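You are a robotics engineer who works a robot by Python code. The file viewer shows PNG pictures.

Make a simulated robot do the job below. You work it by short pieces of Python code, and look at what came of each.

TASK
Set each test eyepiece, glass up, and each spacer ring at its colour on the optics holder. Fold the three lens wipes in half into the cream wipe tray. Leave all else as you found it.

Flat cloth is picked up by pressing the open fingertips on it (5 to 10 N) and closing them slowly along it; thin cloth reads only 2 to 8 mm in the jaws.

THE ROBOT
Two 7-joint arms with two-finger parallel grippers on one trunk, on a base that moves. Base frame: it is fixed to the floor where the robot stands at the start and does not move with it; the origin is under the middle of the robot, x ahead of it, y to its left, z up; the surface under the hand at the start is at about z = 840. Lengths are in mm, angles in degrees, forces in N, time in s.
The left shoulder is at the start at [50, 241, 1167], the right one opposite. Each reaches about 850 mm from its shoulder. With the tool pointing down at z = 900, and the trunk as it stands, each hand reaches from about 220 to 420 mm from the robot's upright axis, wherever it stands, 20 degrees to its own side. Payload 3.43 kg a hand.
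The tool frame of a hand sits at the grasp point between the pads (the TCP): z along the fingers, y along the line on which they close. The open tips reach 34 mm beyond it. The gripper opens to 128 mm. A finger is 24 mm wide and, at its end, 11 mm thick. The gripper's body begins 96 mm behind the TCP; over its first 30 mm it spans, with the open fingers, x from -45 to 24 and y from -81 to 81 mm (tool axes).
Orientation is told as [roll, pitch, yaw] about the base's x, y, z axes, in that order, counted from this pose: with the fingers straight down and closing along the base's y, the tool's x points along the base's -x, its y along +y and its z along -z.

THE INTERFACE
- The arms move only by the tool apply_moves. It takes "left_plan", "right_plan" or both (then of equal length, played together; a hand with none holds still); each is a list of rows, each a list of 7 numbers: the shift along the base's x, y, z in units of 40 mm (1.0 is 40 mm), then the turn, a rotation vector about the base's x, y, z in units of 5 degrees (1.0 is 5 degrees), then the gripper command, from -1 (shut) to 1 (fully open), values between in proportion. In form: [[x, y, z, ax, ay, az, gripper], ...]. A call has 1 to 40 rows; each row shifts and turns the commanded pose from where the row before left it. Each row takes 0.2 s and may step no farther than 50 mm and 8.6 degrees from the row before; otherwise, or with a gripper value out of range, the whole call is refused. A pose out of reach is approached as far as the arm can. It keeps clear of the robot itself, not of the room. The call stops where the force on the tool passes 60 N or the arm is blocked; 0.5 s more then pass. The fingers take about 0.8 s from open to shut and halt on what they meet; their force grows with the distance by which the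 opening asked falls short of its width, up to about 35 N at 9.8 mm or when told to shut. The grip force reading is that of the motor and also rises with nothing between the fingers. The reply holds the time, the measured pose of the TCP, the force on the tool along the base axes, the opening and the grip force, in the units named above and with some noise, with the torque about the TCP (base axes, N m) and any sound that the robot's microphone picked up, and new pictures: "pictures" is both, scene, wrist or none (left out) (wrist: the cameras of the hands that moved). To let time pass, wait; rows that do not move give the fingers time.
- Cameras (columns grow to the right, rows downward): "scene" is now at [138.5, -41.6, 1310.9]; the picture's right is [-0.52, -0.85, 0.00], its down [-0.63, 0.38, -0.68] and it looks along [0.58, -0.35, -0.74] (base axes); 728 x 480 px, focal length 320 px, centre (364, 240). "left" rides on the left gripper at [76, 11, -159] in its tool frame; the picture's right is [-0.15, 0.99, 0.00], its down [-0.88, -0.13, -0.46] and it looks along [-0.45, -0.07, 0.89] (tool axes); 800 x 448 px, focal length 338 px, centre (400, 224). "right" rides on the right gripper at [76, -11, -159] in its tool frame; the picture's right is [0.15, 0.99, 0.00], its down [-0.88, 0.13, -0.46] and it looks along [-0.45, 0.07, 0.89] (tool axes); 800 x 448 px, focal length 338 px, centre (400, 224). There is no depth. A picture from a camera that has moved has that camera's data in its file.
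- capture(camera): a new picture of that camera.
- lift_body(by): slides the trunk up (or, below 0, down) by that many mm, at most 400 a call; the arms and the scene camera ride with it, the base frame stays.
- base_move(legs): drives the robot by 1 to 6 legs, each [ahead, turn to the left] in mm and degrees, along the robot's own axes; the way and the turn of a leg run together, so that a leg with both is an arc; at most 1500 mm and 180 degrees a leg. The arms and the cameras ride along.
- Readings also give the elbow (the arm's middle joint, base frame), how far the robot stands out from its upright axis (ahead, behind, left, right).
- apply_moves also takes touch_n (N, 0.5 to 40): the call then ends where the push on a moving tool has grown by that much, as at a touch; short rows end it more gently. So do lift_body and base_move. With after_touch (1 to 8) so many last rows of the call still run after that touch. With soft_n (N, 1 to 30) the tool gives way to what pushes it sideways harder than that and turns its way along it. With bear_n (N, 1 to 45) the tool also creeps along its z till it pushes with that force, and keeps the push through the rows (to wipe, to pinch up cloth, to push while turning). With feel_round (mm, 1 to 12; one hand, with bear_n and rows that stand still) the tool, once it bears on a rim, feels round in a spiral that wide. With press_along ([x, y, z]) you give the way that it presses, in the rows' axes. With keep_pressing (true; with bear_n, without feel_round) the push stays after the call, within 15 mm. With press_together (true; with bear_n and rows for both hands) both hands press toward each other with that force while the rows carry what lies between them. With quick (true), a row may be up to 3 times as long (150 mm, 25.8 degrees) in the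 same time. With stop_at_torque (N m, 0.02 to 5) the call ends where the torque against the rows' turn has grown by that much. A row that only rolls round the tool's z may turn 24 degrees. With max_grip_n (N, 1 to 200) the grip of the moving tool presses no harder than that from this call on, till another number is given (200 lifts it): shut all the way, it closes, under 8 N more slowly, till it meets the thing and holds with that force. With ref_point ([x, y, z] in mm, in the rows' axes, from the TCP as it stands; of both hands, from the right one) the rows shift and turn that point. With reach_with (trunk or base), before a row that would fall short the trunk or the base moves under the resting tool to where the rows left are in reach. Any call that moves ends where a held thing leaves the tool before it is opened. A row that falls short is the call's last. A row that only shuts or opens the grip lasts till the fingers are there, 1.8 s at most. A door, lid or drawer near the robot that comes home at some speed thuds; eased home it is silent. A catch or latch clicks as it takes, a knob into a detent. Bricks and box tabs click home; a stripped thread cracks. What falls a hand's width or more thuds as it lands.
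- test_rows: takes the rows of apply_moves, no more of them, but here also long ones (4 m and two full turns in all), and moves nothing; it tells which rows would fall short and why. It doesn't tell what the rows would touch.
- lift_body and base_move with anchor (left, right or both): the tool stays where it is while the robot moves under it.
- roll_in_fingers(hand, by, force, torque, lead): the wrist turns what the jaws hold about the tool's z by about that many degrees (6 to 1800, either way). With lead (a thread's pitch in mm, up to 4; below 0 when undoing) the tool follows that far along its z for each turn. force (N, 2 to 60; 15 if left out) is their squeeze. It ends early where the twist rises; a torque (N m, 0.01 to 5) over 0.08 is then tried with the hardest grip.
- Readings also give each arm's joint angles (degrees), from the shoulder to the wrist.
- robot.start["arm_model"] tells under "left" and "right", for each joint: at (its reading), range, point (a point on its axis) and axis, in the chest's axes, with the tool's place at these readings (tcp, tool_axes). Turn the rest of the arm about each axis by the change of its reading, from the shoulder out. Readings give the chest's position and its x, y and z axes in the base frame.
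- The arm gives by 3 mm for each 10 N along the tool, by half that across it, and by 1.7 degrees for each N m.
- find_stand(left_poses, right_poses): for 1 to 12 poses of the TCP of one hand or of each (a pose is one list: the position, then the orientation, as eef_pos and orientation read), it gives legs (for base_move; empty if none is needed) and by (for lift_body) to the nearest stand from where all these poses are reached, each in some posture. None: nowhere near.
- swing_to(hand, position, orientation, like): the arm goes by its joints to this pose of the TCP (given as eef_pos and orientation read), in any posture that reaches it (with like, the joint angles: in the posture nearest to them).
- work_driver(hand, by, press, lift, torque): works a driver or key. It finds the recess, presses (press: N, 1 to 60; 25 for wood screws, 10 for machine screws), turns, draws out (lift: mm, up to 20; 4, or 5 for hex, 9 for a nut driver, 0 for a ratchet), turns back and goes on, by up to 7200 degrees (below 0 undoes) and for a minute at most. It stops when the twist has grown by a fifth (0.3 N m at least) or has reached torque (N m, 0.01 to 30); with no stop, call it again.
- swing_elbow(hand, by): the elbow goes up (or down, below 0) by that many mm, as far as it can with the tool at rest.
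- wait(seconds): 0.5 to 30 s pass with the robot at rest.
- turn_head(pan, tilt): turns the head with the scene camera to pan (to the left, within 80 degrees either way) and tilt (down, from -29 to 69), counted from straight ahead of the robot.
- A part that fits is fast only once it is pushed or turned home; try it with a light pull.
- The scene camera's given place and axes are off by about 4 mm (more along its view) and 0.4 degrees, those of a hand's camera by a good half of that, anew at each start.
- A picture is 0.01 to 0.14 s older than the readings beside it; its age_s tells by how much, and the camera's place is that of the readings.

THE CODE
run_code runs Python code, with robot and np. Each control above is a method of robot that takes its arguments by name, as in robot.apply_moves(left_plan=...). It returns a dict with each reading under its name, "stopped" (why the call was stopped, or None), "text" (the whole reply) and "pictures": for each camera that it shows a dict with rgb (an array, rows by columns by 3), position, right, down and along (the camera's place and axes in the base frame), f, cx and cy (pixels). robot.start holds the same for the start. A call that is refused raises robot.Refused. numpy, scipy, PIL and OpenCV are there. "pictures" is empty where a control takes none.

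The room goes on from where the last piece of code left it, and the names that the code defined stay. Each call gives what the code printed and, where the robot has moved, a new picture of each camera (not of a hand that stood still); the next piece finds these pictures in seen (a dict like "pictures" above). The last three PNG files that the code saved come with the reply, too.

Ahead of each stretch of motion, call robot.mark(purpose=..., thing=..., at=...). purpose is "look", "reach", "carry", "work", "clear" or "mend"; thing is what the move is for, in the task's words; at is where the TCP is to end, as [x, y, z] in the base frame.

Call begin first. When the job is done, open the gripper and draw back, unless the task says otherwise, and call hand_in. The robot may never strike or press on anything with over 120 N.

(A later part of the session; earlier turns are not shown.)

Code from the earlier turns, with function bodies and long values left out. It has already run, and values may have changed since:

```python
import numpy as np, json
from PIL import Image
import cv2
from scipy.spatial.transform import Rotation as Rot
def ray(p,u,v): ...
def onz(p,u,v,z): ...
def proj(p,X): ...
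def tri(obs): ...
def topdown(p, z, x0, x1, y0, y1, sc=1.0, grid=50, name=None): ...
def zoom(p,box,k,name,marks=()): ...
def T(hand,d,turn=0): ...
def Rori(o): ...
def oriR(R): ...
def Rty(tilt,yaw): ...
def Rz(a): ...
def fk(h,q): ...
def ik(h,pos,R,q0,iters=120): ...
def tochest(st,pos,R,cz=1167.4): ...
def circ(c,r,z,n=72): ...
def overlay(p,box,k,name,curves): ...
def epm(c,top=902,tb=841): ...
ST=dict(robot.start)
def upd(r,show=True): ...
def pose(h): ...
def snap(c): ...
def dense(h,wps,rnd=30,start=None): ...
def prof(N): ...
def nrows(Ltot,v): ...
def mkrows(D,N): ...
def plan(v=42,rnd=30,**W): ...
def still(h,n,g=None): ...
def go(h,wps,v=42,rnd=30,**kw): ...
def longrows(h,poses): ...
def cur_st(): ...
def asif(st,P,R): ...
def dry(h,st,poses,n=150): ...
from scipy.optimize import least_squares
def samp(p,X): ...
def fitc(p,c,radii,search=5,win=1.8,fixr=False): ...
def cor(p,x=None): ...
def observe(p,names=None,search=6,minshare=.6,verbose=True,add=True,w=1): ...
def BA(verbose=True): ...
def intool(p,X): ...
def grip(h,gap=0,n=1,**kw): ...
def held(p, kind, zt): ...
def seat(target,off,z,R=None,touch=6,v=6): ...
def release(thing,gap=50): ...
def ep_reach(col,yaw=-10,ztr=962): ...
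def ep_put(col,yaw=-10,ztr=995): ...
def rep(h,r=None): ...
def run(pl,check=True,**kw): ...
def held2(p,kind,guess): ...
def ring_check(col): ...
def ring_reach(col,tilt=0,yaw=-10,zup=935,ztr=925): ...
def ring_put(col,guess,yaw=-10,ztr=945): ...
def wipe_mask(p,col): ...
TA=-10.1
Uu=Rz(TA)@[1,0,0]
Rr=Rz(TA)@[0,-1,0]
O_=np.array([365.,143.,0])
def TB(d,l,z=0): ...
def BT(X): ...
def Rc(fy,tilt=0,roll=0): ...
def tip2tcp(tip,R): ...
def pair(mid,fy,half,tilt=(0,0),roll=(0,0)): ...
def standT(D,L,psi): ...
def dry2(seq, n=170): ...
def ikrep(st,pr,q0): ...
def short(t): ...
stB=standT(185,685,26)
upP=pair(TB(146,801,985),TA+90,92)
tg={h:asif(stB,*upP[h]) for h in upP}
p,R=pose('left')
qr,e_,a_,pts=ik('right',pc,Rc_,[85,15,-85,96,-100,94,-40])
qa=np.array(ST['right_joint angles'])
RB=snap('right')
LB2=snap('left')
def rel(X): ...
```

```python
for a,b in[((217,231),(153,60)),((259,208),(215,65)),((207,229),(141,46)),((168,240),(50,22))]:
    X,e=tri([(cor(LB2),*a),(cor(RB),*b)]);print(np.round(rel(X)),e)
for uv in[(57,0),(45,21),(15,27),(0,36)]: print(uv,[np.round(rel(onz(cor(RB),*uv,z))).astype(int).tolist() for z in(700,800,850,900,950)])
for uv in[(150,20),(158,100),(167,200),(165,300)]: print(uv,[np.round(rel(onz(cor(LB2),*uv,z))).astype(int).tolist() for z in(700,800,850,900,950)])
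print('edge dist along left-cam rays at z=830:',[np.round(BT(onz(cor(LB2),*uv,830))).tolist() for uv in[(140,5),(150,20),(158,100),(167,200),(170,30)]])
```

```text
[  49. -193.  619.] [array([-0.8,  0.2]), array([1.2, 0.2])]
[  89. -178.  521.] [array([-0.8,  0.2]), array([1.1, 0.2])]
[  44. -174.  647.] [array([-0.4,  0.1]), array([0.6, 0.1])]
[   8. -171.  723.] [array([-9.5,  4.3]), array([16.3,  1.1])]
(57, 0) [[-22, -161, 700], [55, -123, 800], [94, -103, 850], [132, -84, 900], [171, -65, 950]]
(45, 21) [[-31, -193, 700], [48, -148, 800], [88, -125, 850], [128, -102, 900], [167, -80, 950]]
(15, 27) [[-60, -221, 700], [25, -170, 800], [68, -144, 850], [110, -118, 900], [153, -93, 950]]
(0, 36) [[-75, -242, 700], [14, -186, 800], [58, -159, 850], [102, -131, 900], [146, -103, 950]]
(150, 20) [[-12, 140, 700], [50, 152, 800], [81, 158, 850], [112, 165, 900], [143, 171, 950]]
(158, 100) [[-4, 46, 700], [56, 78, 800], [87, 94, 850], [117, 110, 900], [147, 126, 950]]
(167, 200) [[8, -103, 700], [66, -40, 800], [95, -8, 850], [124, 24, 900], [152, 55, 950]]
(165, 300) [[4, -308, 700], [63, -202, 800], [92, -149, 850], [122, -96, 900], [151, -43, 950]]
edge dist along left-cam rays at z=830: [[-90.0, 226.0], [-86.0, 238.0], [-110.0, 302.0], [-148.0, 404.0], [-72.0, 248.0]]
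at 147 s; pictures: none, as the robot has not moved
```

```python
def sim(st,legs,n=12):
    x,y,a=st;out=[]
    for s,t in legs:
        for i in range(n*10):
            a+=t/(n*20);x+=s/(n*10)*np.cos(np.radians(a));y+=s/(n*10)*np.sin(np.radians(a));a+=t/(n*20)
            if i%10==9: out.append((x,y,a))
    return np.array(out)
st0=cur_st()
mk=lambda v:[[-110,v[0]],[v[1],0],[162,stB[2]-st0[2]-v[0]]]
s=least_squares(lambda v:sim(st0,mk(v))[-1,:2]-stB[:2],[-64,290]);legs=[[round(float(a),1) for a in l] for l in mk(s.x)];print(legs)
tr=sim(st0,legs);dl=BT(np.c_[tr[:,:2],np.zeros(len(tr))]);psi=np.radians(TA-tr[:,2])
print('min clearance',np.min(-dl[:,0]-(195*np.abs(np.sin(psi))+60*np.abs(np.cos(psi)))).round())
robot.mark(purpose='reach',thing='pink lens wipe',at=upP['left'][0].tolist())
r=upd(robot.base_move(legs=legs));print(r['stopped'],cur_st(),np.round(BT([*cur_st()[:2],0])),ST['time']);rep('left');rep('right')
```

```text
[[-110.0, -64.3], [292.4, 0.0], [162.0, 63.3]]
min clearance 44.0
None (65.1, -499.0, np.float64(-35.45109010898252)) [-183.  685.] 154.6
left pos [387.8, -576.6, 1019.3] ori [0.1, -0.3, -99.7] F [-0.2, 0.7, 0.3] gap 49.8 gf 0.0 q [94, 38, -73, 130, 104, -102, 29] t 154.6 
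right pos [357.7, -758.7, 1018.5] ori [0.0, 0.0, -99.5] F [-0.1, 3.2, 1.3] gap 128.0 gf 0.1 q [103, 22, -88, 105, -76, 94, -32] t 154.6
at 155 s; pictures: scene, right, left
```

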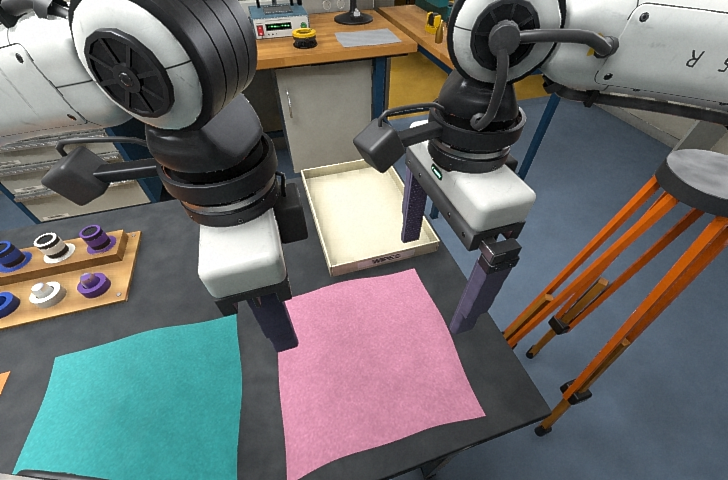

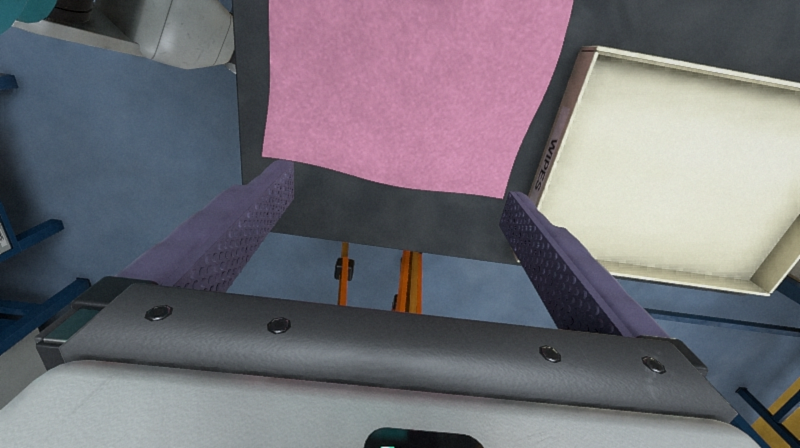

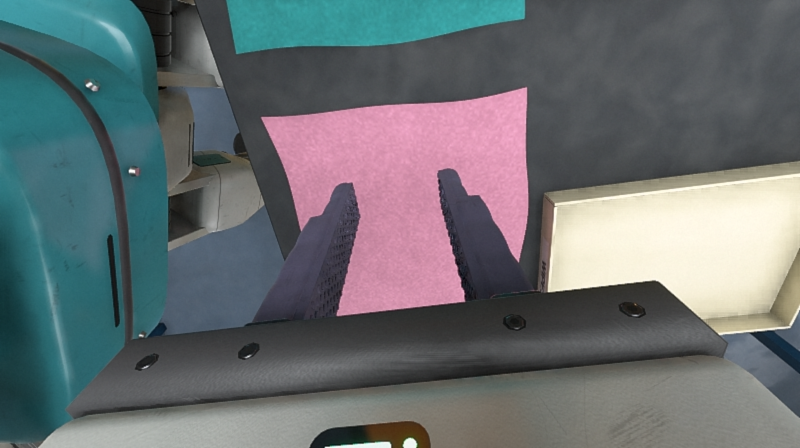

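```python
def tmap(p,z,d0,d1,l0,l1,sc=2,name=None,grid=50,marks=()):
    H=int((d1-d0)*sc);Wd=int((l1-l0)*sc);ds=d1-(np.arange(H)+.5)/sc;ls=l0+(np.arange(Wd)+.5)/sc
    X=O_+ds[:,None,None]*Uu+ls[None,:,None]*Rr+[0,0,z];uv=proj(cor(p),X).astype(np.float32)
    im=np.ascontiguousarray(cv2.remap(p['rgb'],uv[...,0],uv[...,1],cv2.INTER_CUBIC))
    if grid:
        for d in range(int(np.ceil(d0/grid))*grid,int(d1)+1,grid):
            cv2.putText(im,str(d),(2,int((d1-d)*sc)+4),0,0.4,(255,0,0),1)
            for l in range(int(np.ceil(l0/grid))*grid,int(l1)+1,grid): cv2.drawMarker(im,(int((l-l0)*sc),int((d1-d)*sc)),(0,0,255),cv2.MARKER_CROSS,5,1)
        for l in range(int(np.ceil(l0/grid))*grid,int(l1)+1,grid): cv2.putText(im,str(l),(int((l-l0)*sc)-12,12),0,0.4,(255,0,0),1)
    for m in marks: cv2.circle(im,(int((m[1]-l0)*sc),int((d1-m[0])*sc)),4,(255,0,0),1)
    if name: Image.fromarray(im).save(name)
    return im
LP,RP,SP=snap('left'),snap('right'),snap('scene')
Image.fromarray(np.hstack([tmap(p,841.5,-20,320,630,970,1.5) for p in(LP,RP,SP)])).save('t1.png')
Image.fromarray(np.hstack([tmap(p,869,270,630,750,1030,1.8) for p in(LP,RP,SP)])).save('t2.png')
for a in([(cor(LP),544,193),(cor(RP),583,46)],[(cor(LP),783,330),(cor(RP),770,295)]):
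    X,e=tri(a);print(np.round(BT(X)),X[2],e)
```

```text
[298. 784.] 841.1658187041398 [array([1.1, 0.2]), array([-1.3, -0.4])]
[576. 985.] 880.345210019443 [array([2.6, 1.2]), array([-2.5, -1.4])]
at 155 s; pictures: t1.png, t2.png
```

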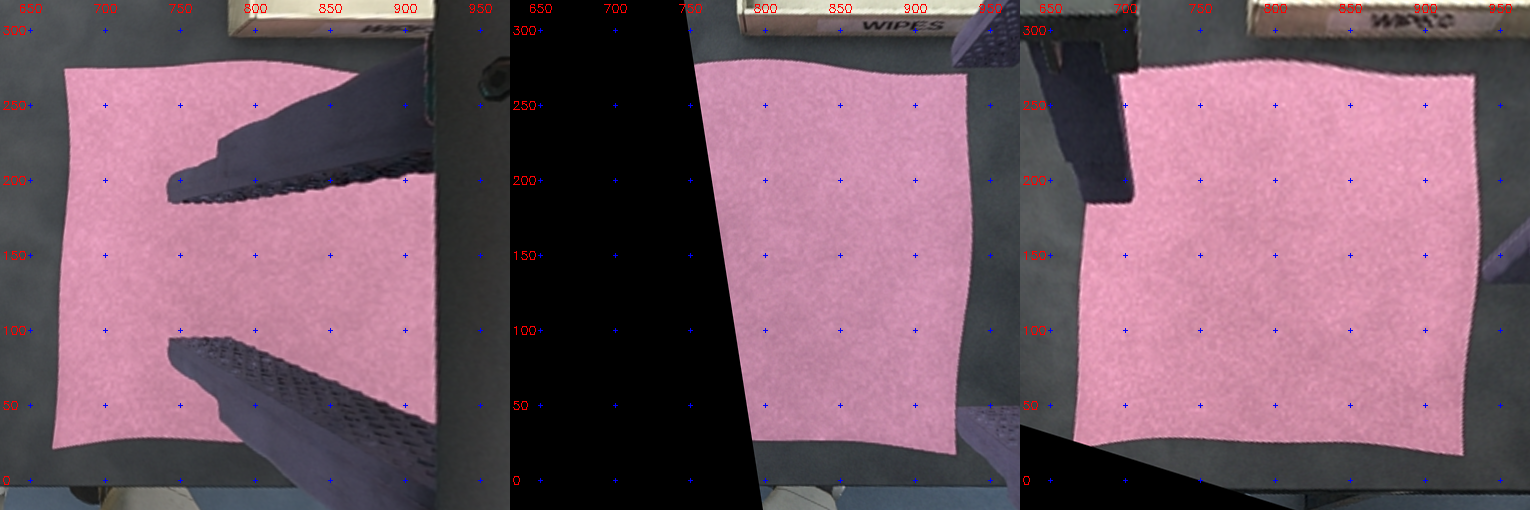

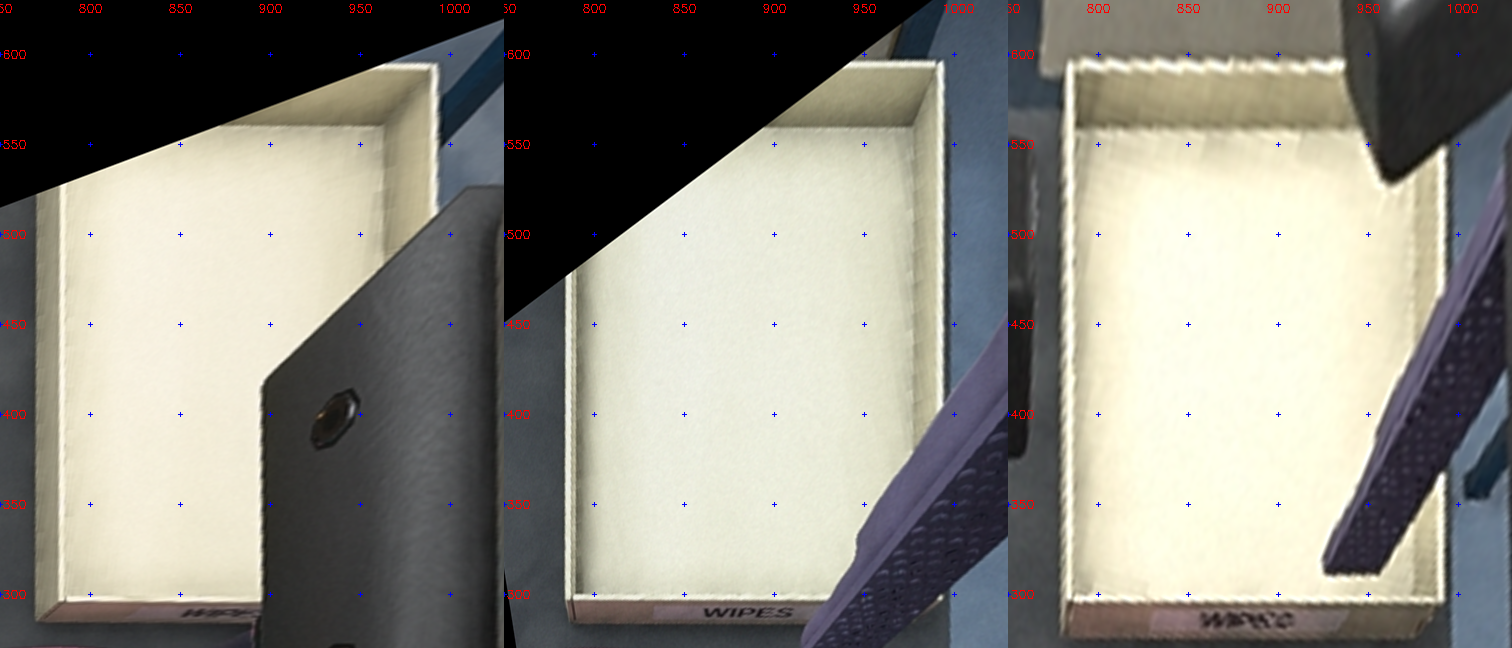

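```python
def go2(seq,v=42,rnd=30,**kw):
    # seq: list of (pair, gap)
    return run(plan(v=v,rnd=rnd,**{h:[(*pr[h],g) for pr,g in seq] for h in('left','right')}),**kw)
def both(n,g=None): return {h+'_plan':still(h,n,g) for h in('left','right')}
HALF=95;fyP=TA+90-1.2;cP=(148.5,803)
robot.mark(purpose='reach',thing='pink lens wipe',at=TB(150,708,876).tolist())
go2([(pair(TB(*cP,885),fyP,HALF),60),(pair(TB(*cP,844.5),fyP,HALF),60)],v=35)
run(both(4),check=False,bear_n=7,max_grip_n=200)
```

```text
left pos [388.7, -579.8, 877.9] ori [-0.1, 0.0, -101.2] F [-0.7, 0.0, 1.1] gap 59.9 gf 0.0 q [77, 39, -88, 131, 79, -92, 25] t 156.2 
right pos [352.0, -766.7, 878.5] ori [-0.2, 0.0, -101.2] F [1.9, 0.9, 1.9] gap 60.5 gf 0.0 q [89, 23, -98, 108, -93, 82, -30] t 156.2 
left pos [388.9, -579.9, 875.4] ori [0.0, 0.0, -101.2] F [-0.3, 0.2, 6.8] gap 59.9 gf 0.1 q [77, 39, -88, 131, 78, -92, 25] t 157.3 
right pos [352.0, -766.9, 875.6] ori [-0.1, 0.0, -101.2] F [-0.1, -0.4, 6.0] gap 60.5 gf 0.1 q [89, 23, -98, 108, -94, 82, -30] t 157.3
at 157 s; pictures: scene, right, left
```

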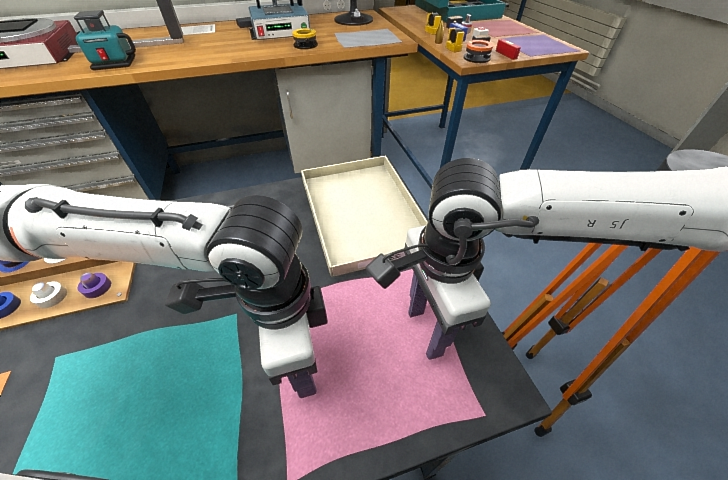

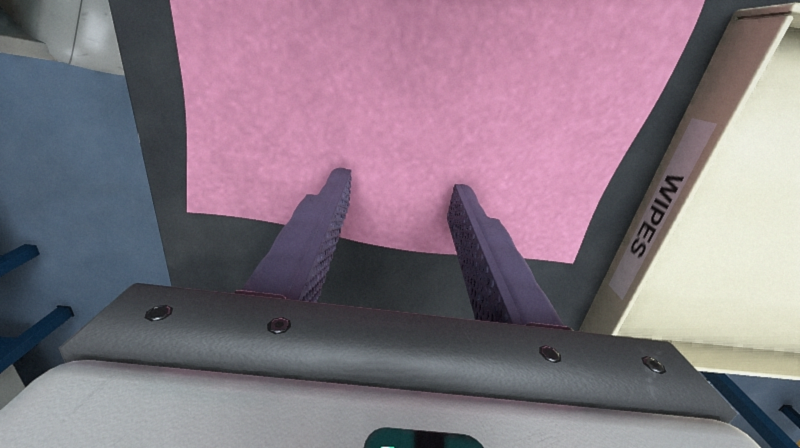

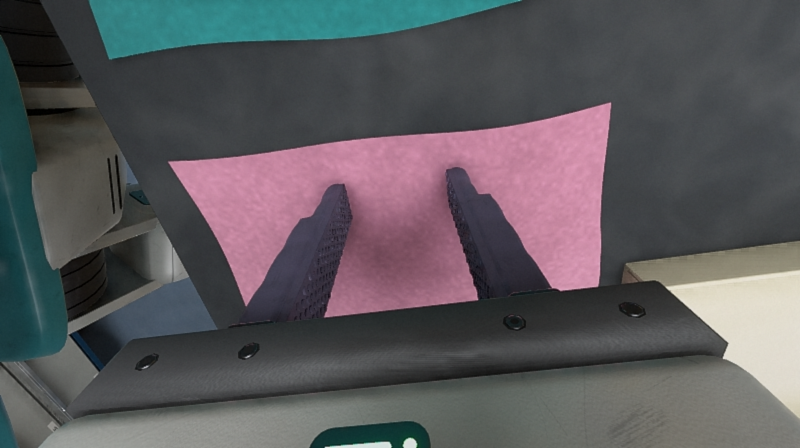

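```python
def pinch(g0=60,n=10,bear=7):
    gs=list(np.linspace(g0,0,n+1)[1:])+[0,0]
    rows=[[0,0,0,0,0,0,float(g/64-1)] for g in gs]
    return run({'left_plan':rows,'right_plan':rows},check=False,bear_n=bear)
robot.mark(purpose='work',thing='pink lens wipe',at=ST['left_eef_pos'])
pinch()
```

```text
left pos [388.8, -580.5, 875.4] ori [0.2, -0.2, -101.4] F [-0.4, 0.7, 7.9] gap 2.2 gf 35.0 q [76, 39, -88, 131, 78, -92, 25] t 163.3 
right pos [352.2, -765.7, 875.6] ori [-0.1, 0.1, -100.9] F [-0.6, 3.0, 6.9] gap 2.2 gf 28.4 q [89, 23, -98, 108, -93, 82, -30] t 163.3
at 163 s; pictures: scene, right, left
```

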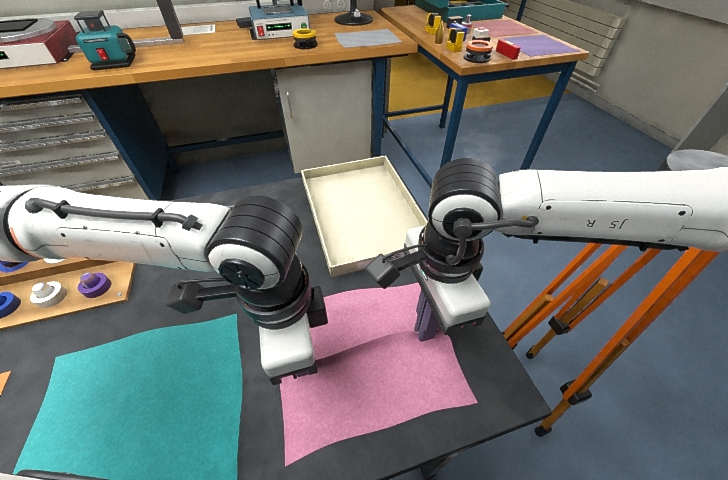

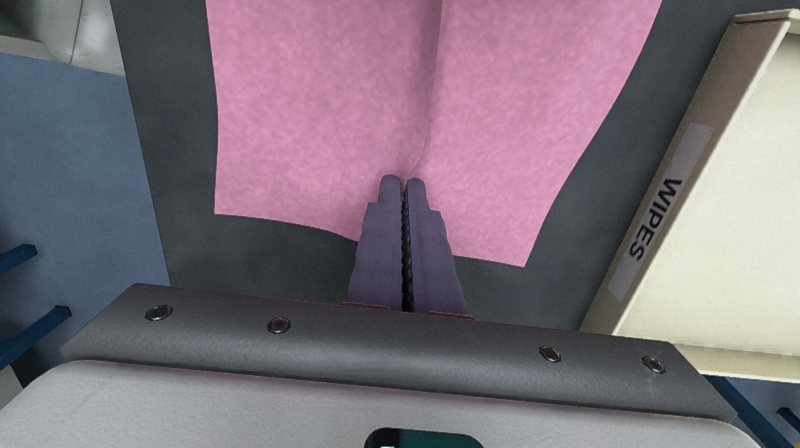

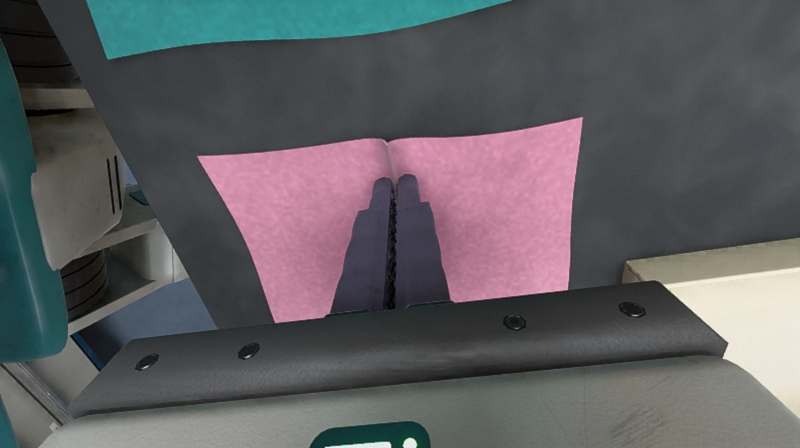

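```python
robot.mark(purpose='work',thing='pink lens wipe',at=TB(160,708,1030).tolist())
go2([(pair(TB(*cP,900),fyP,HALF),0),(pair(TB(cP[0]+10,cP[1],1000),fyP,HALF),0)],v=25)
SH=snap('scene');zoom(SH,(220,220,520,440),4,'z1.png')
```

```text
left pos [398.8, -581.8, 1031.7] ori [-0.3, 0.0, -101.4] F [-1.1, -1.6, -0.4] gap 2.2 gf 34.5 q [97, 38, -75, 126, 107, -102, 24] t 165.5 
right pos [361.0, -769.1, 1031.1] ori [-0.1, 0.3, -101.4] F [0.3, 3.3, -1.1] gap 2.2 gf 28.8 q [103, 22, -86, 103, -76, 96, -32] t 165.5
at 166 s; pictures: scene, right, left, z1.png
```

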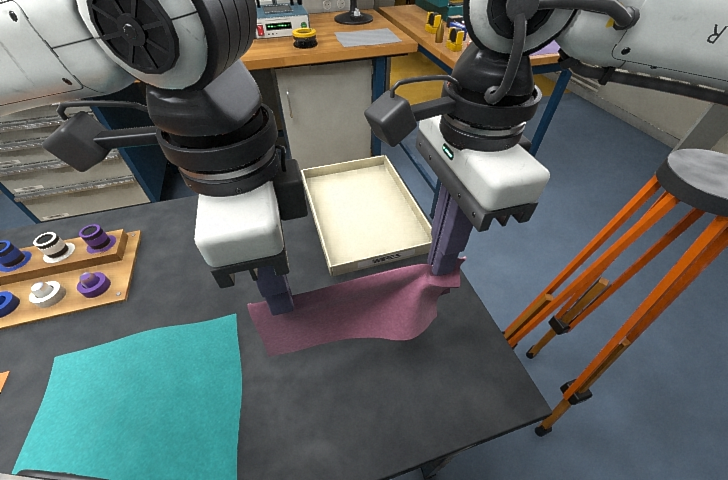

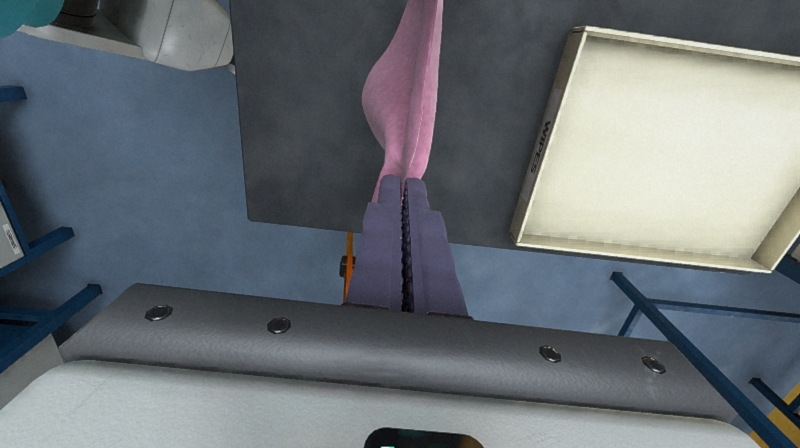

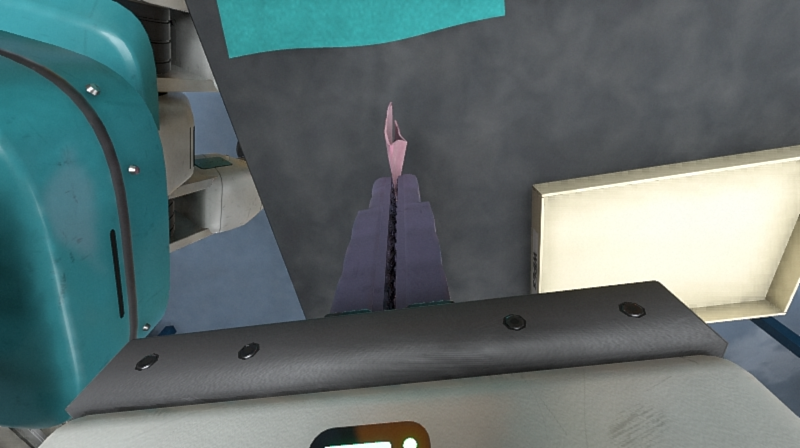

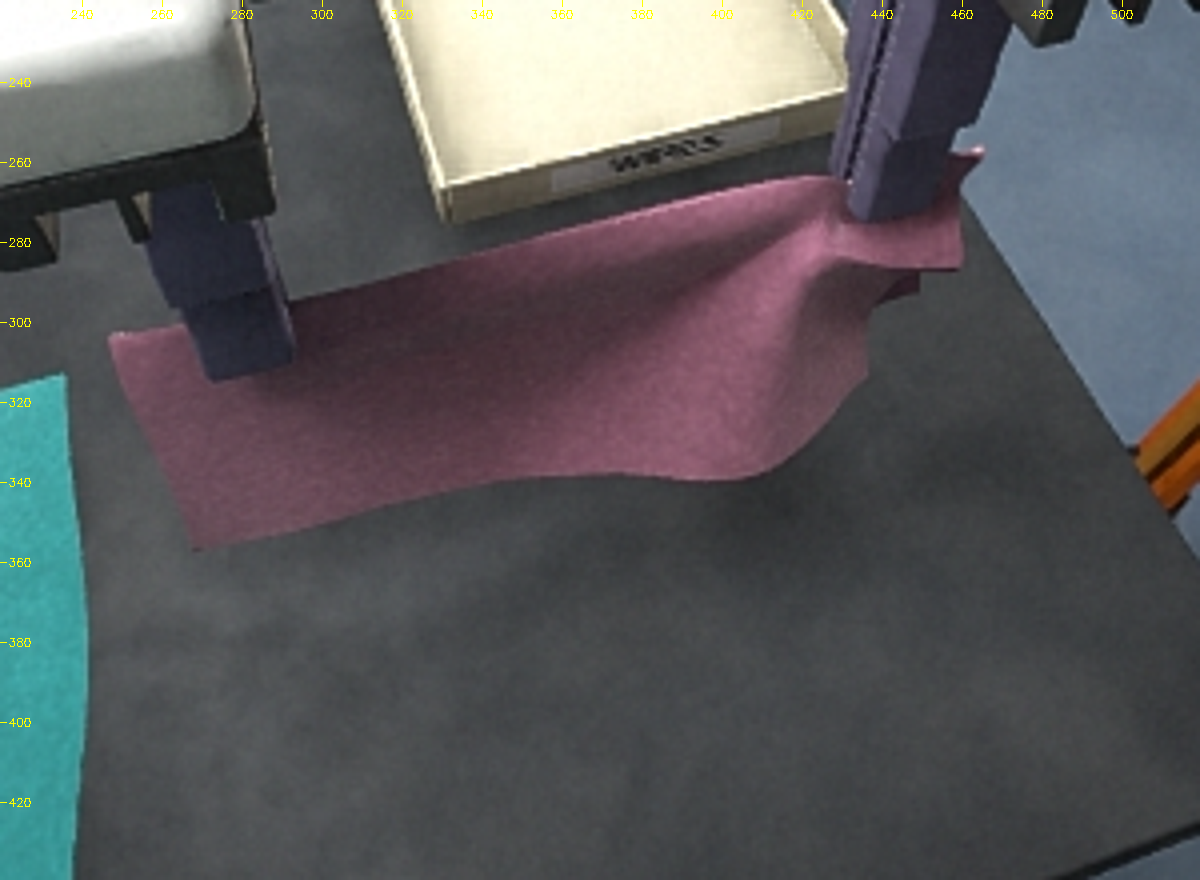

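```python
from scipy.ndimage import gaussian_filter1d
def prpose(x): return pair(TB(x[0],x[1],x[2]),x[3],x[9],(x[4],x[5]),(x[6],x[7]))
def pplan(wps,v=36,sm=14,start=None):
    # wps rows: d,l,z,fy,tiltL,tiltR,rollL,rollR,gap,half ; first one is where the hands are
    Wp=np.array(wps,float);seg=[]
    for a,b in zip(Wp[:-1],Wp[1:]):
        A_,B_=prpose(a),prpose(b);seg.append(max(1,*[max(np.linalg.norm(A_[h][0]-B_[h][0]),5*np.degrees(Rot.from_matrix(A_[h][1]@B_[h][1].T).magnitude())) for h in A_]))
    S=np.r_[0,np.cumsum(seg)];s=np.linspace(0,S[-1],int(S[-1])+2);X=np.stack([np.interp(s,S,Wp[:,k]) for k in range(10)],1)
    if sm:
        n=min(len(X)-1,4*sm);E=np.vstack([2*X[0]-X[n:0:-1],X,2*X[-1]-X[-2:-n-2:-1]]);X=gaussian_filter1d(E,sm,axis=0,mode='nearest')[n:n+len(X)];X[0]=Wp[0];X[-1]=Wp[-1]
    N=nrows(S[-1],v);t=prof(N)*S[-1];Xs=np.stack([np.interp(t,s,X[:,k]) for k in range(10)],1);pl={}
    for h in('left','right'):
        p,R=pose(h) if start is None else start[h];rows=[]
        for x in Xs[1:]:
            P,Rn=prpose(x)[h];rows.append([*map(float,(P-p)/40),*map(float,np.degrees(Rot.from_matrix(Rn@R.T).as_rotvec())/5),float(np.clip(x[8]/64-1,-1,1))]);p,R=P,Rn
        pl[h+'_plan']=rows
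    return pl
cur=[158.5,803,998,fyP,0,0,0,0,0,HALF]
for tl,r0,r1 in(((16,0),(22,10),(28,15)),((16,5),(22,10),(28,20)),((16,8),(22,12),(28,22)),((14,5),(25,12),(30,22)),((18,10),(22,12),(28,22))):
    wp=[cur,[300,890,998,TA+45,tl[0]/2,tl[1]/2,r0[0]/2,r0[1]/2,0,HALF],[444,950,990,TA,*tl,*r0,0,HALF],[444,948,962,TA,*tl,*r0,0,HALF],[444,885,895,TA,*tl,*r1,0,HALF],[444,840,860,TA,*tl,*r1,0,HALF],[444,815,905,TA,*tl,*r1,0,HALF]]
    pl=pplan(wp);print(tl,r0,r1,len(pl['left_plan']),short(robot.test_rows(**pl)['text']))
```

```text
(16, 0) (22, 10) (28, 15) 21 left: row 14 (row 14: joint 4 at its end (1 is at the shoulder); short by 10.0 | right: row 18, 19, 20 (row 18: joint 2 at its end (1 is at the shoulder); short by 12.0
(16, 5) (22, 10) (28, 20) 21 left: row 14 (row 14: the arm is stretched; short by 12.0 | right: row 18, 19, 20, 21 (row 18: the arm would meet the robot's body; short by 35.0
(16, 8) (22, 12) (28, 22) 21 left: row 14 (row 14: joint 4 at its end (1 is at the shoulder); short by 12.0 | right: row 18, 19, 20, 21 (row 18: the arm would meet the robot's body; short by 23.0
(14, 5) (25, 12) (30, 22) 21 left: row 14 (row 14: the arm is stretched; short by 10.0 | right: row 17, 18, 19, 20, 21 (row 17: the arm would meet the robot's body; short by 10.0
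(18, 10) (22, 12) (28, 22) 21 right: row 18, 19, 20, 21 (row 18: the arm would meet the robot's body; short by 9.0
at 167 s; pictures: scene
```

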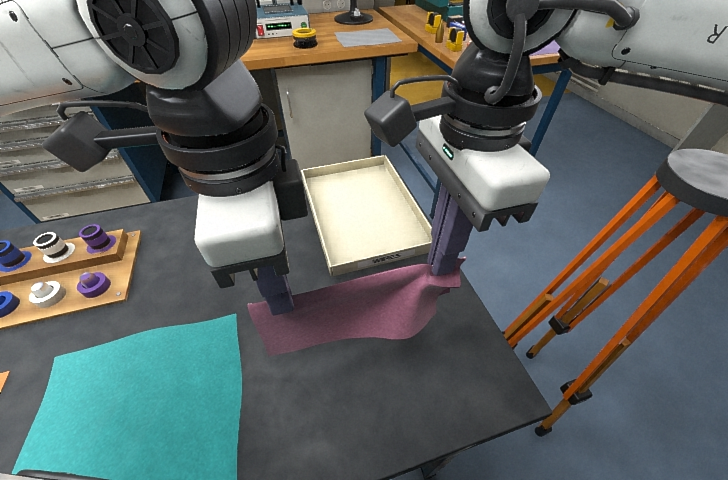

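```python
def laywp(tl,r0,r1,d=443,l0=948,l1=845,zf=843,fy=TA):
    return [[d,l0+2,zf+147,fy,*tl,*r0,0,HALF],[d,l0,zf+119,fy,*tl,*r0,0,HALF],[d,l1+42,zf+52,fy,*tl,*r1,0,HALF],[d,l1,zf+17,fy,*tl,*r1,0,HALF]]
for fy in (TA,TA+2):
  for tl,r0,r1 in(((17,4),(28,8),(30,10)),((17,6),(28,10),(30,12)),((17,8),(28,10),(30,15)),((17,10),(28,12),(30,18)),((19,8),(25,10),(30,15))):
    wp=[cur,[300,890,998,TA+45,tl[0]/2,tl[1]/2,r0[0]/2,r0[1]/2,0,HALF]]+laywp(tl,r0,r1,fy=fy)+[[443,822,900,fy,*tl,*r1,0,HALF]]
    pl=pplan(wp);print(fy,tl,r0,r1,len(pl['left_plan']),short(robot.test_rows(**pl)['text']))
```

```text
-10.1 (17, 4) (28, 8) (30, 10) 21 right: row 19, 20, 21 (row 19: the arm would meet the robot's body; short by 6.0
-10.1 (17, 6) (28, 10) (30, 12) 21 right: row 20, 21 (row 20: the arm would meet the robot's body; short by 22.0
-10.1 (17, 8) (28, 10) (30, 15) 21 right: row 20, 21 (row 20: the arm would meet the robot's body; short by 22.0
-10.1 (17, 10) (28, 12) (30, 18) 21 right: row 19, 20, 21 (row 19: the arm would meet the robot's body; short by 5.0
-10.1 (19, 8) (25, 10) (30, 15) 21 right: row 20, 21 (row 20: the arm would meet the robot's body; short by 22.0
-8.1 (17, 4) (28, 8) (30, 10) 21 right: row 20, 21 (row 20: the arm would meet the robot's body; short by 21.0
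-8.1 (17, 6) (28, 10) (30, 12) 21 right: row 20, 21 (row 20: the arm would meet the robot's body; short by 10.0
-8.1 (17, 8) (28, 10) (30, 15) 21 right: row 20, 21 (row 20: the arm would meet the robot's body; short by 11.0
-8.1 (17, 10) (28, 12) (30, 18) 21 right: row 20, 21 (row 20: the arm would meet the robot's body; short by 11.0
-8.1 (19, 8) (25, 10) (30, 15) 21 right: row 20, 21 (row 20: the arm would meet the robot's body; short by 10.0
at 167 s; pictures: scene
```

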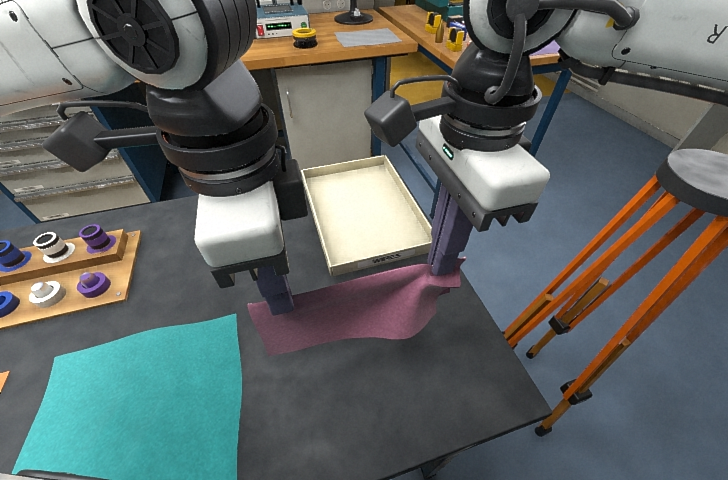

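```python
tl,r0,r1=(17,5),(28,8),(30,10);fyT=TA+1
LW=laywp(tl,r0,r1,l1=850,fy=fyT)
ret=[443,828,885,fyT,17,5,30,0,0,HALF]
wp=[cur,[300,890,998,TA+45,tl[0]/2,tl[1]/2,r0[0]/2,r0[1]/2,0,HALF]]+LW+[ret]
print(short(robot.test_rows(**pplan(wp))['text']))
robot.mark(purpose='carry',thing='pink lens wipe',at=prpose(LW[-1])['left'][0].tolist())
LW[0][2]=978
run(pplan(wp[:2]+[[430,948,990,TA+6,*tl,*r0,0,HALF],LW[0]],v=32))
SH,LH,RH=snap('scene'),snap('left'),snap('right')
```

```text
ok
left pos [720.9, -867.7, 1006.2] ori [29.4, 14.9, 179.5] F [-1.9, 0.3, 0.9] gap 2.2 gf 34.9 q [91, 6, -78, 32, 84, -64, -124] t 170.7 
right pos [538.9, -850.1, 1011.9] ori [8.2, 4.6, 171.3] F [0.3, 1.0, 1.4] gap 2.2 gf 28.1 q [102, -2, -96, 49, -86, 92, 24] t 170.7
at 171 s; pictures: scene, right, left
```

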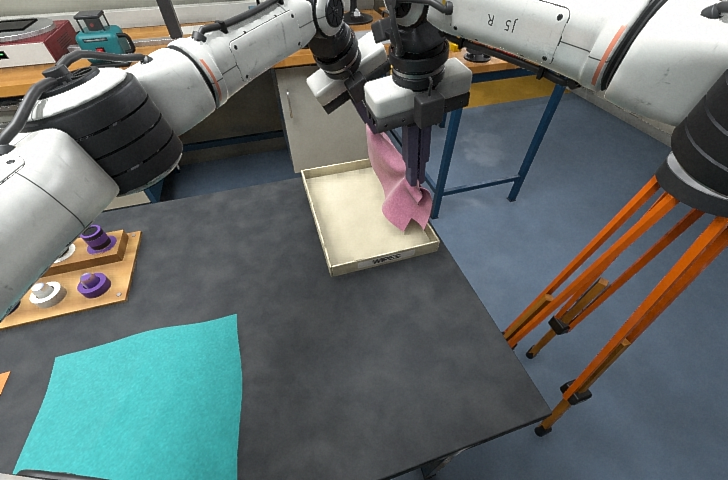

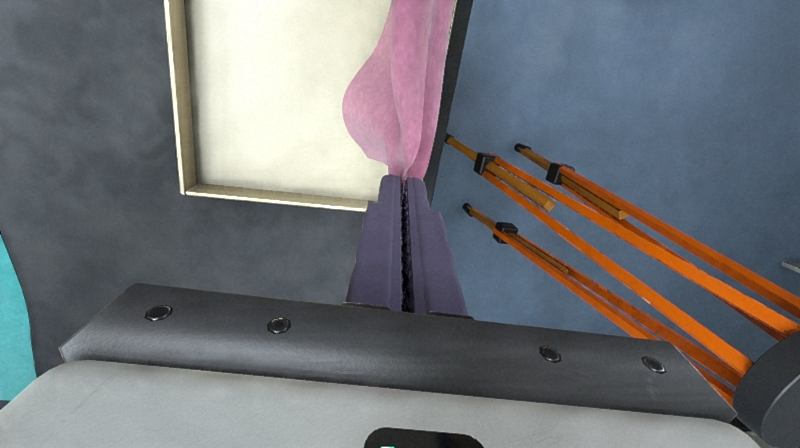

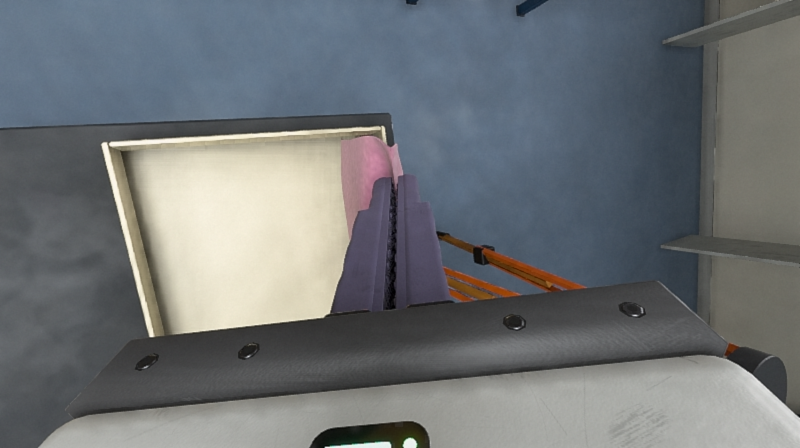

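```python
zoom(SH,(330,100,470,260),6,'z1.png');zoom(RH,(300,0,500,230),4,'z2.png')
for a in([(cor(SH),383,210),(cor(RH),343,110)],[(cor(SH),404,232),(cor(RH),368,158)]):
    X,e=tri(a);print(np.round(BT(X)),X[2].round(),e)
```

```text
[385. 914.] 889.0 [array([0.9, 0. ]), array([-1.9, -1.1])]
[344. 942.] 860.0 [array([ 0.1, -0. ]), array([-0.2, -0.1])]
at 171 s; pictures: z1.png, z2.png
```

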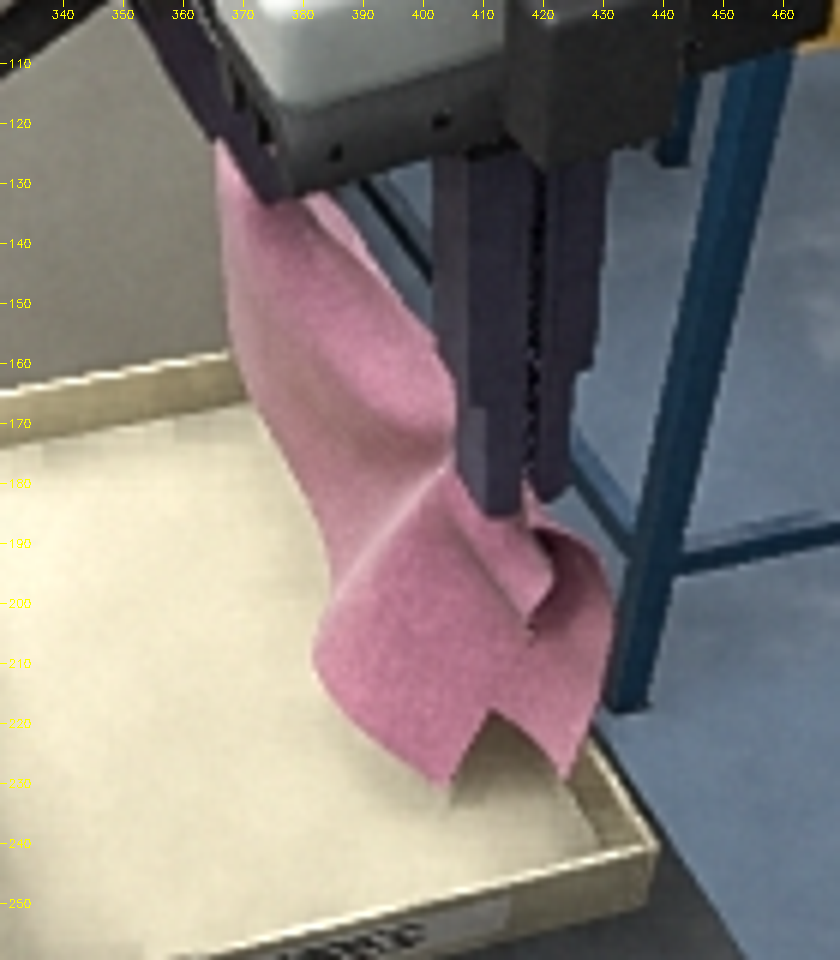

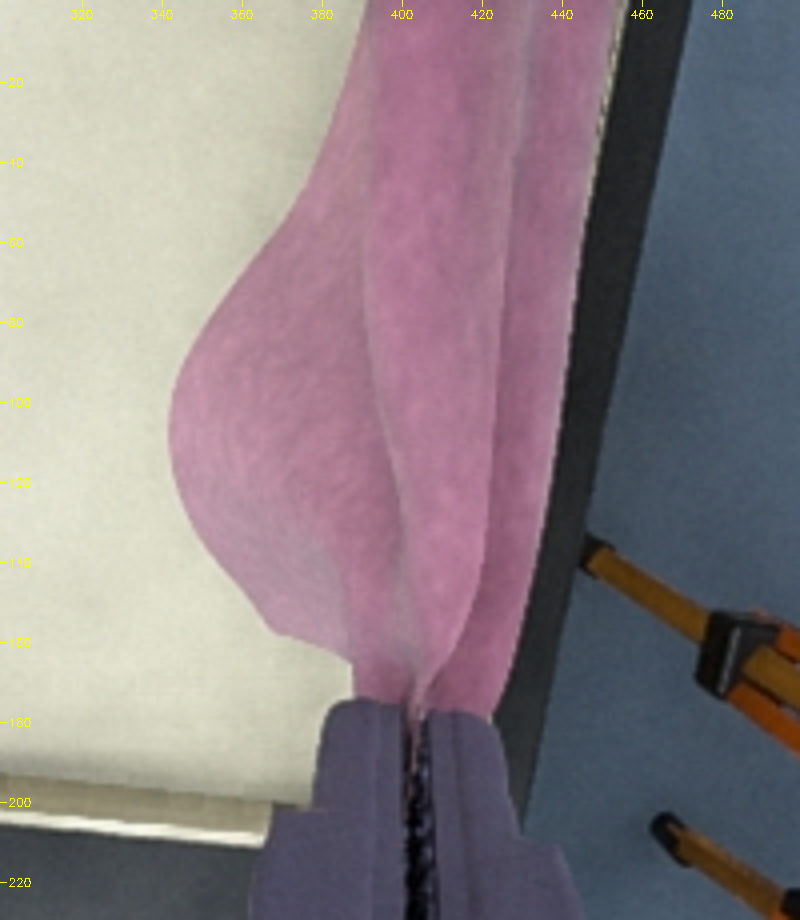

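```python
cur=list(LW[0])
def stroke(lo,rl,tlL=19,rr=15,zf=843,d=443,l1=850):
    return [[d,lo,988,fyT,tlL,5,rl,rr,0,HALF],[d,lo,935,fyT,tlL,5,rl,rr,0,HALF],[d,lo-60,900,fyT,tlL,3,rl-5,rr-3,0,HALF],[d,890,zf+42,fyT,17,3,32,10,0,HALF],[d,l1,zf+17,fyT,17,5,30,10,0,HALF]]
for lo,rl,tL,rr in((1030,50,20,15),(1030,48,22,25),(1020,45,20,15),(1020,45,20,28),(1010,42,20,20),(1000,40,20,15)):
    pl=pplan([cur]+stroke(lo,rl,tL,rr),v=25);print(lo,rl,tL,rr,len(pl['left_plan']),short(robot.test_rows(**pl)['text']))
```

```text
1030 50 20 15 17 ok
1030 48 22 25 16 ok
1020 45 20 15 15 ok
1020 45 20 28 16 ok
1010 42 20 20 14 ok
1000 40 20 15 13 ok
at 171 s; pictures: scene
```

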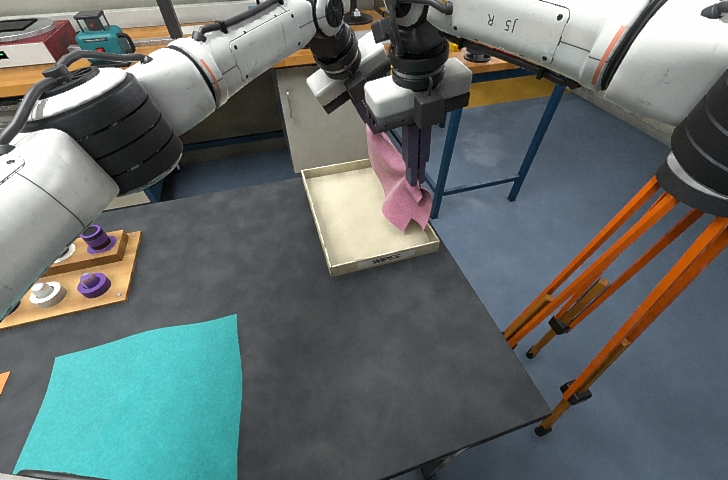

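```python
def stroke(lo=1040,zf=843,d=443,l1=850):
    return [[d,lo,992,fyT,21,3,50,25,0,HALF],[d,lo+2,945,fyT,21,0,50,25,0,HALF],[d,985,912,fyT,19,0,43,20,0,HALF],[d,895,zf+40,fyT,17,2,33,12,0,HALF],[d,l1,zf+17,fyT,17,5,30,10,0,HALF]]
SW=stroke();pl=pplan([cur,[443,975,992,fyT,18,5,34,12,0,HALF]]+SW,v=20,sm=9);print(len(pl['left_plan']))
robot.mark(purpose='work',thing='pink lens wipe',at=prpose(SW[-1])['left'][0].tolist())
run(pl)
SH,LH,RH=snap('scene'),snap('left'),snap('right');zoom(SH,(280,130,460,290),6,'z1.png')
```

```text
20
left pos [738.6, -769.1, 888.2] ori [31.2, 14.9, 179.3] F [-2.2, 0.4, 0.0] gap 2.2 gf 34.7 q [78, 29, -82, 60, 81, -52, -120] t 175.4 
right pos [556.1, -750.4, 893.3] ori [10.2, 5.1, 171.6] F [1.8, -1.3, 2.4] gap 2.2 gf 28.0 q [91, -15, -101, 46, -93, 84, 35] t 175.4
at 175 s; pictures: scene, right, left, z1.png
```

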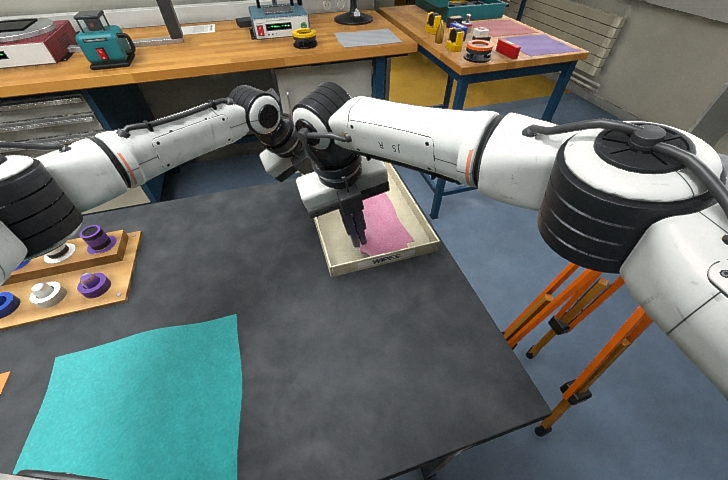

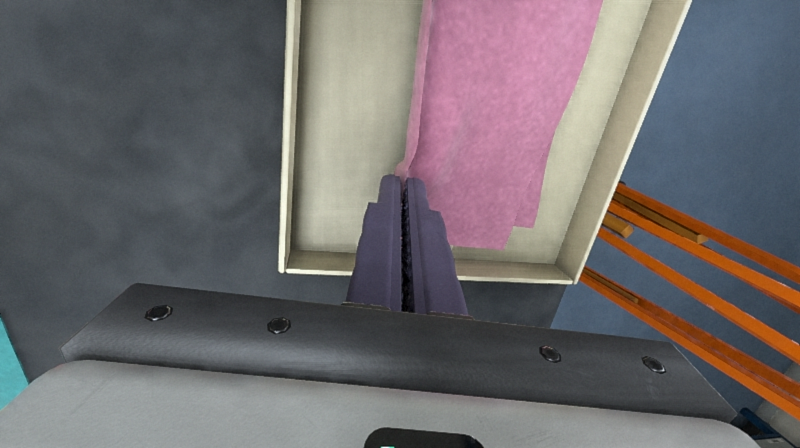

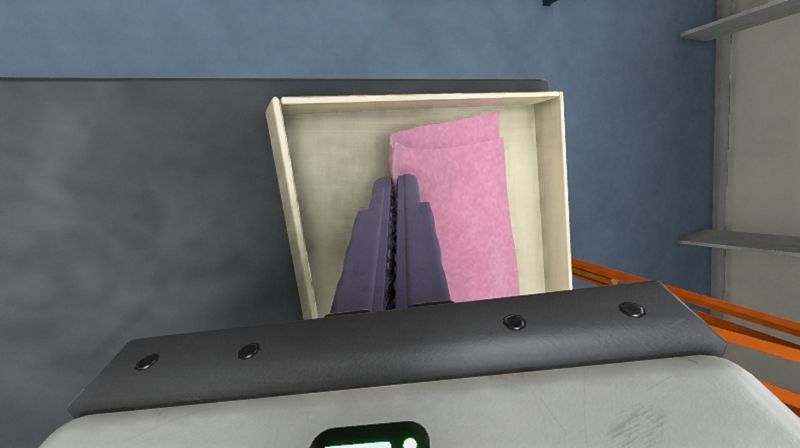

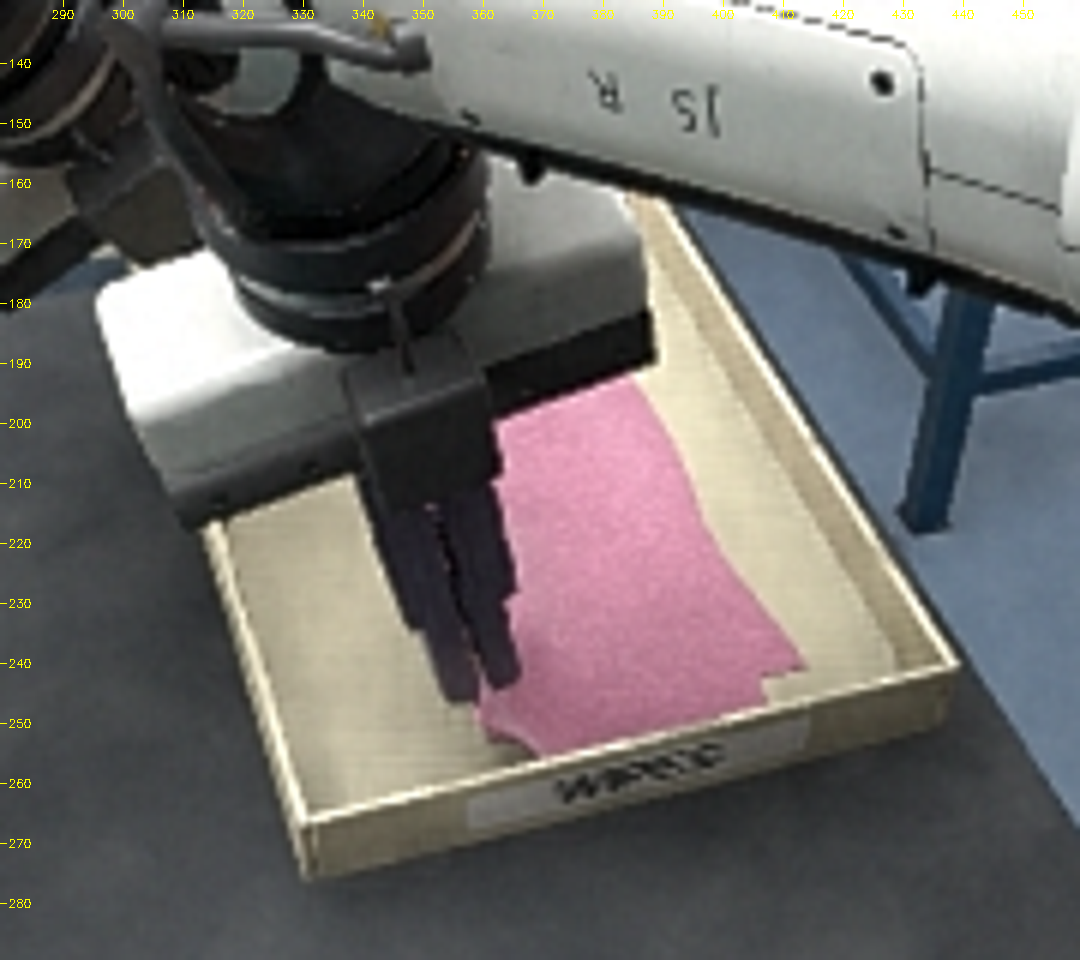

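```python
def letgo(last,thing):
    d,l,z=last[:3];a=list(last)
    b=[d,l-1,z+3,*last[3:8],26,HALF];c=[d,l-20,z+14,fyT,17,5,30,2,30,HALF];e=[d,l-22,z+60,fyT,17,5,28,0,34,HALF]
    robot.mark(purpose='clear',thing=thing,at=prpose(e)['left'][0].tolist())
    p1=pplan([a,b],sm=0);p1={k:[r[:6]+[26/64-1] for r in v]+[[0,0,0,0,0,0,26/64-1]]*3 for k,v in p1.items()}
    p2=pplan([b,c,e],v=18,sm=5,start=prpose(b))
    return run({k:p1[k]+p2[k] for k in p1}),e
_,cur=letgo(SW[-1],'pink lens wipe')
SH,LH,RH=snap('scene'),snap('left'),snap('right')
Image.fromarray(np.hstack([tmap(p,846,270,630,750,1030,1.8) for p in(LH,RH,SH)])).save('t2.png')
```

```text
left pos [742.4, -748.5, 949.1] ori [29.1, 14.9, 179.4] F [0.4, -0.2, 0.1] gap 34.2 gf 0.1 q [84, 33, -82, 64, 83, -60, -118] t 178.2 
right pos [559.5, -734.0, 953.9] ori [0.0, 4.7, 171.2] F [-1.4, 1.3, -3.2] gap 34.4 gf 0.3 q [95, -12, -93, 47, -86, 86, 32] t 178.2
at 178 s; pictures: scene, right, left, t2.png
```

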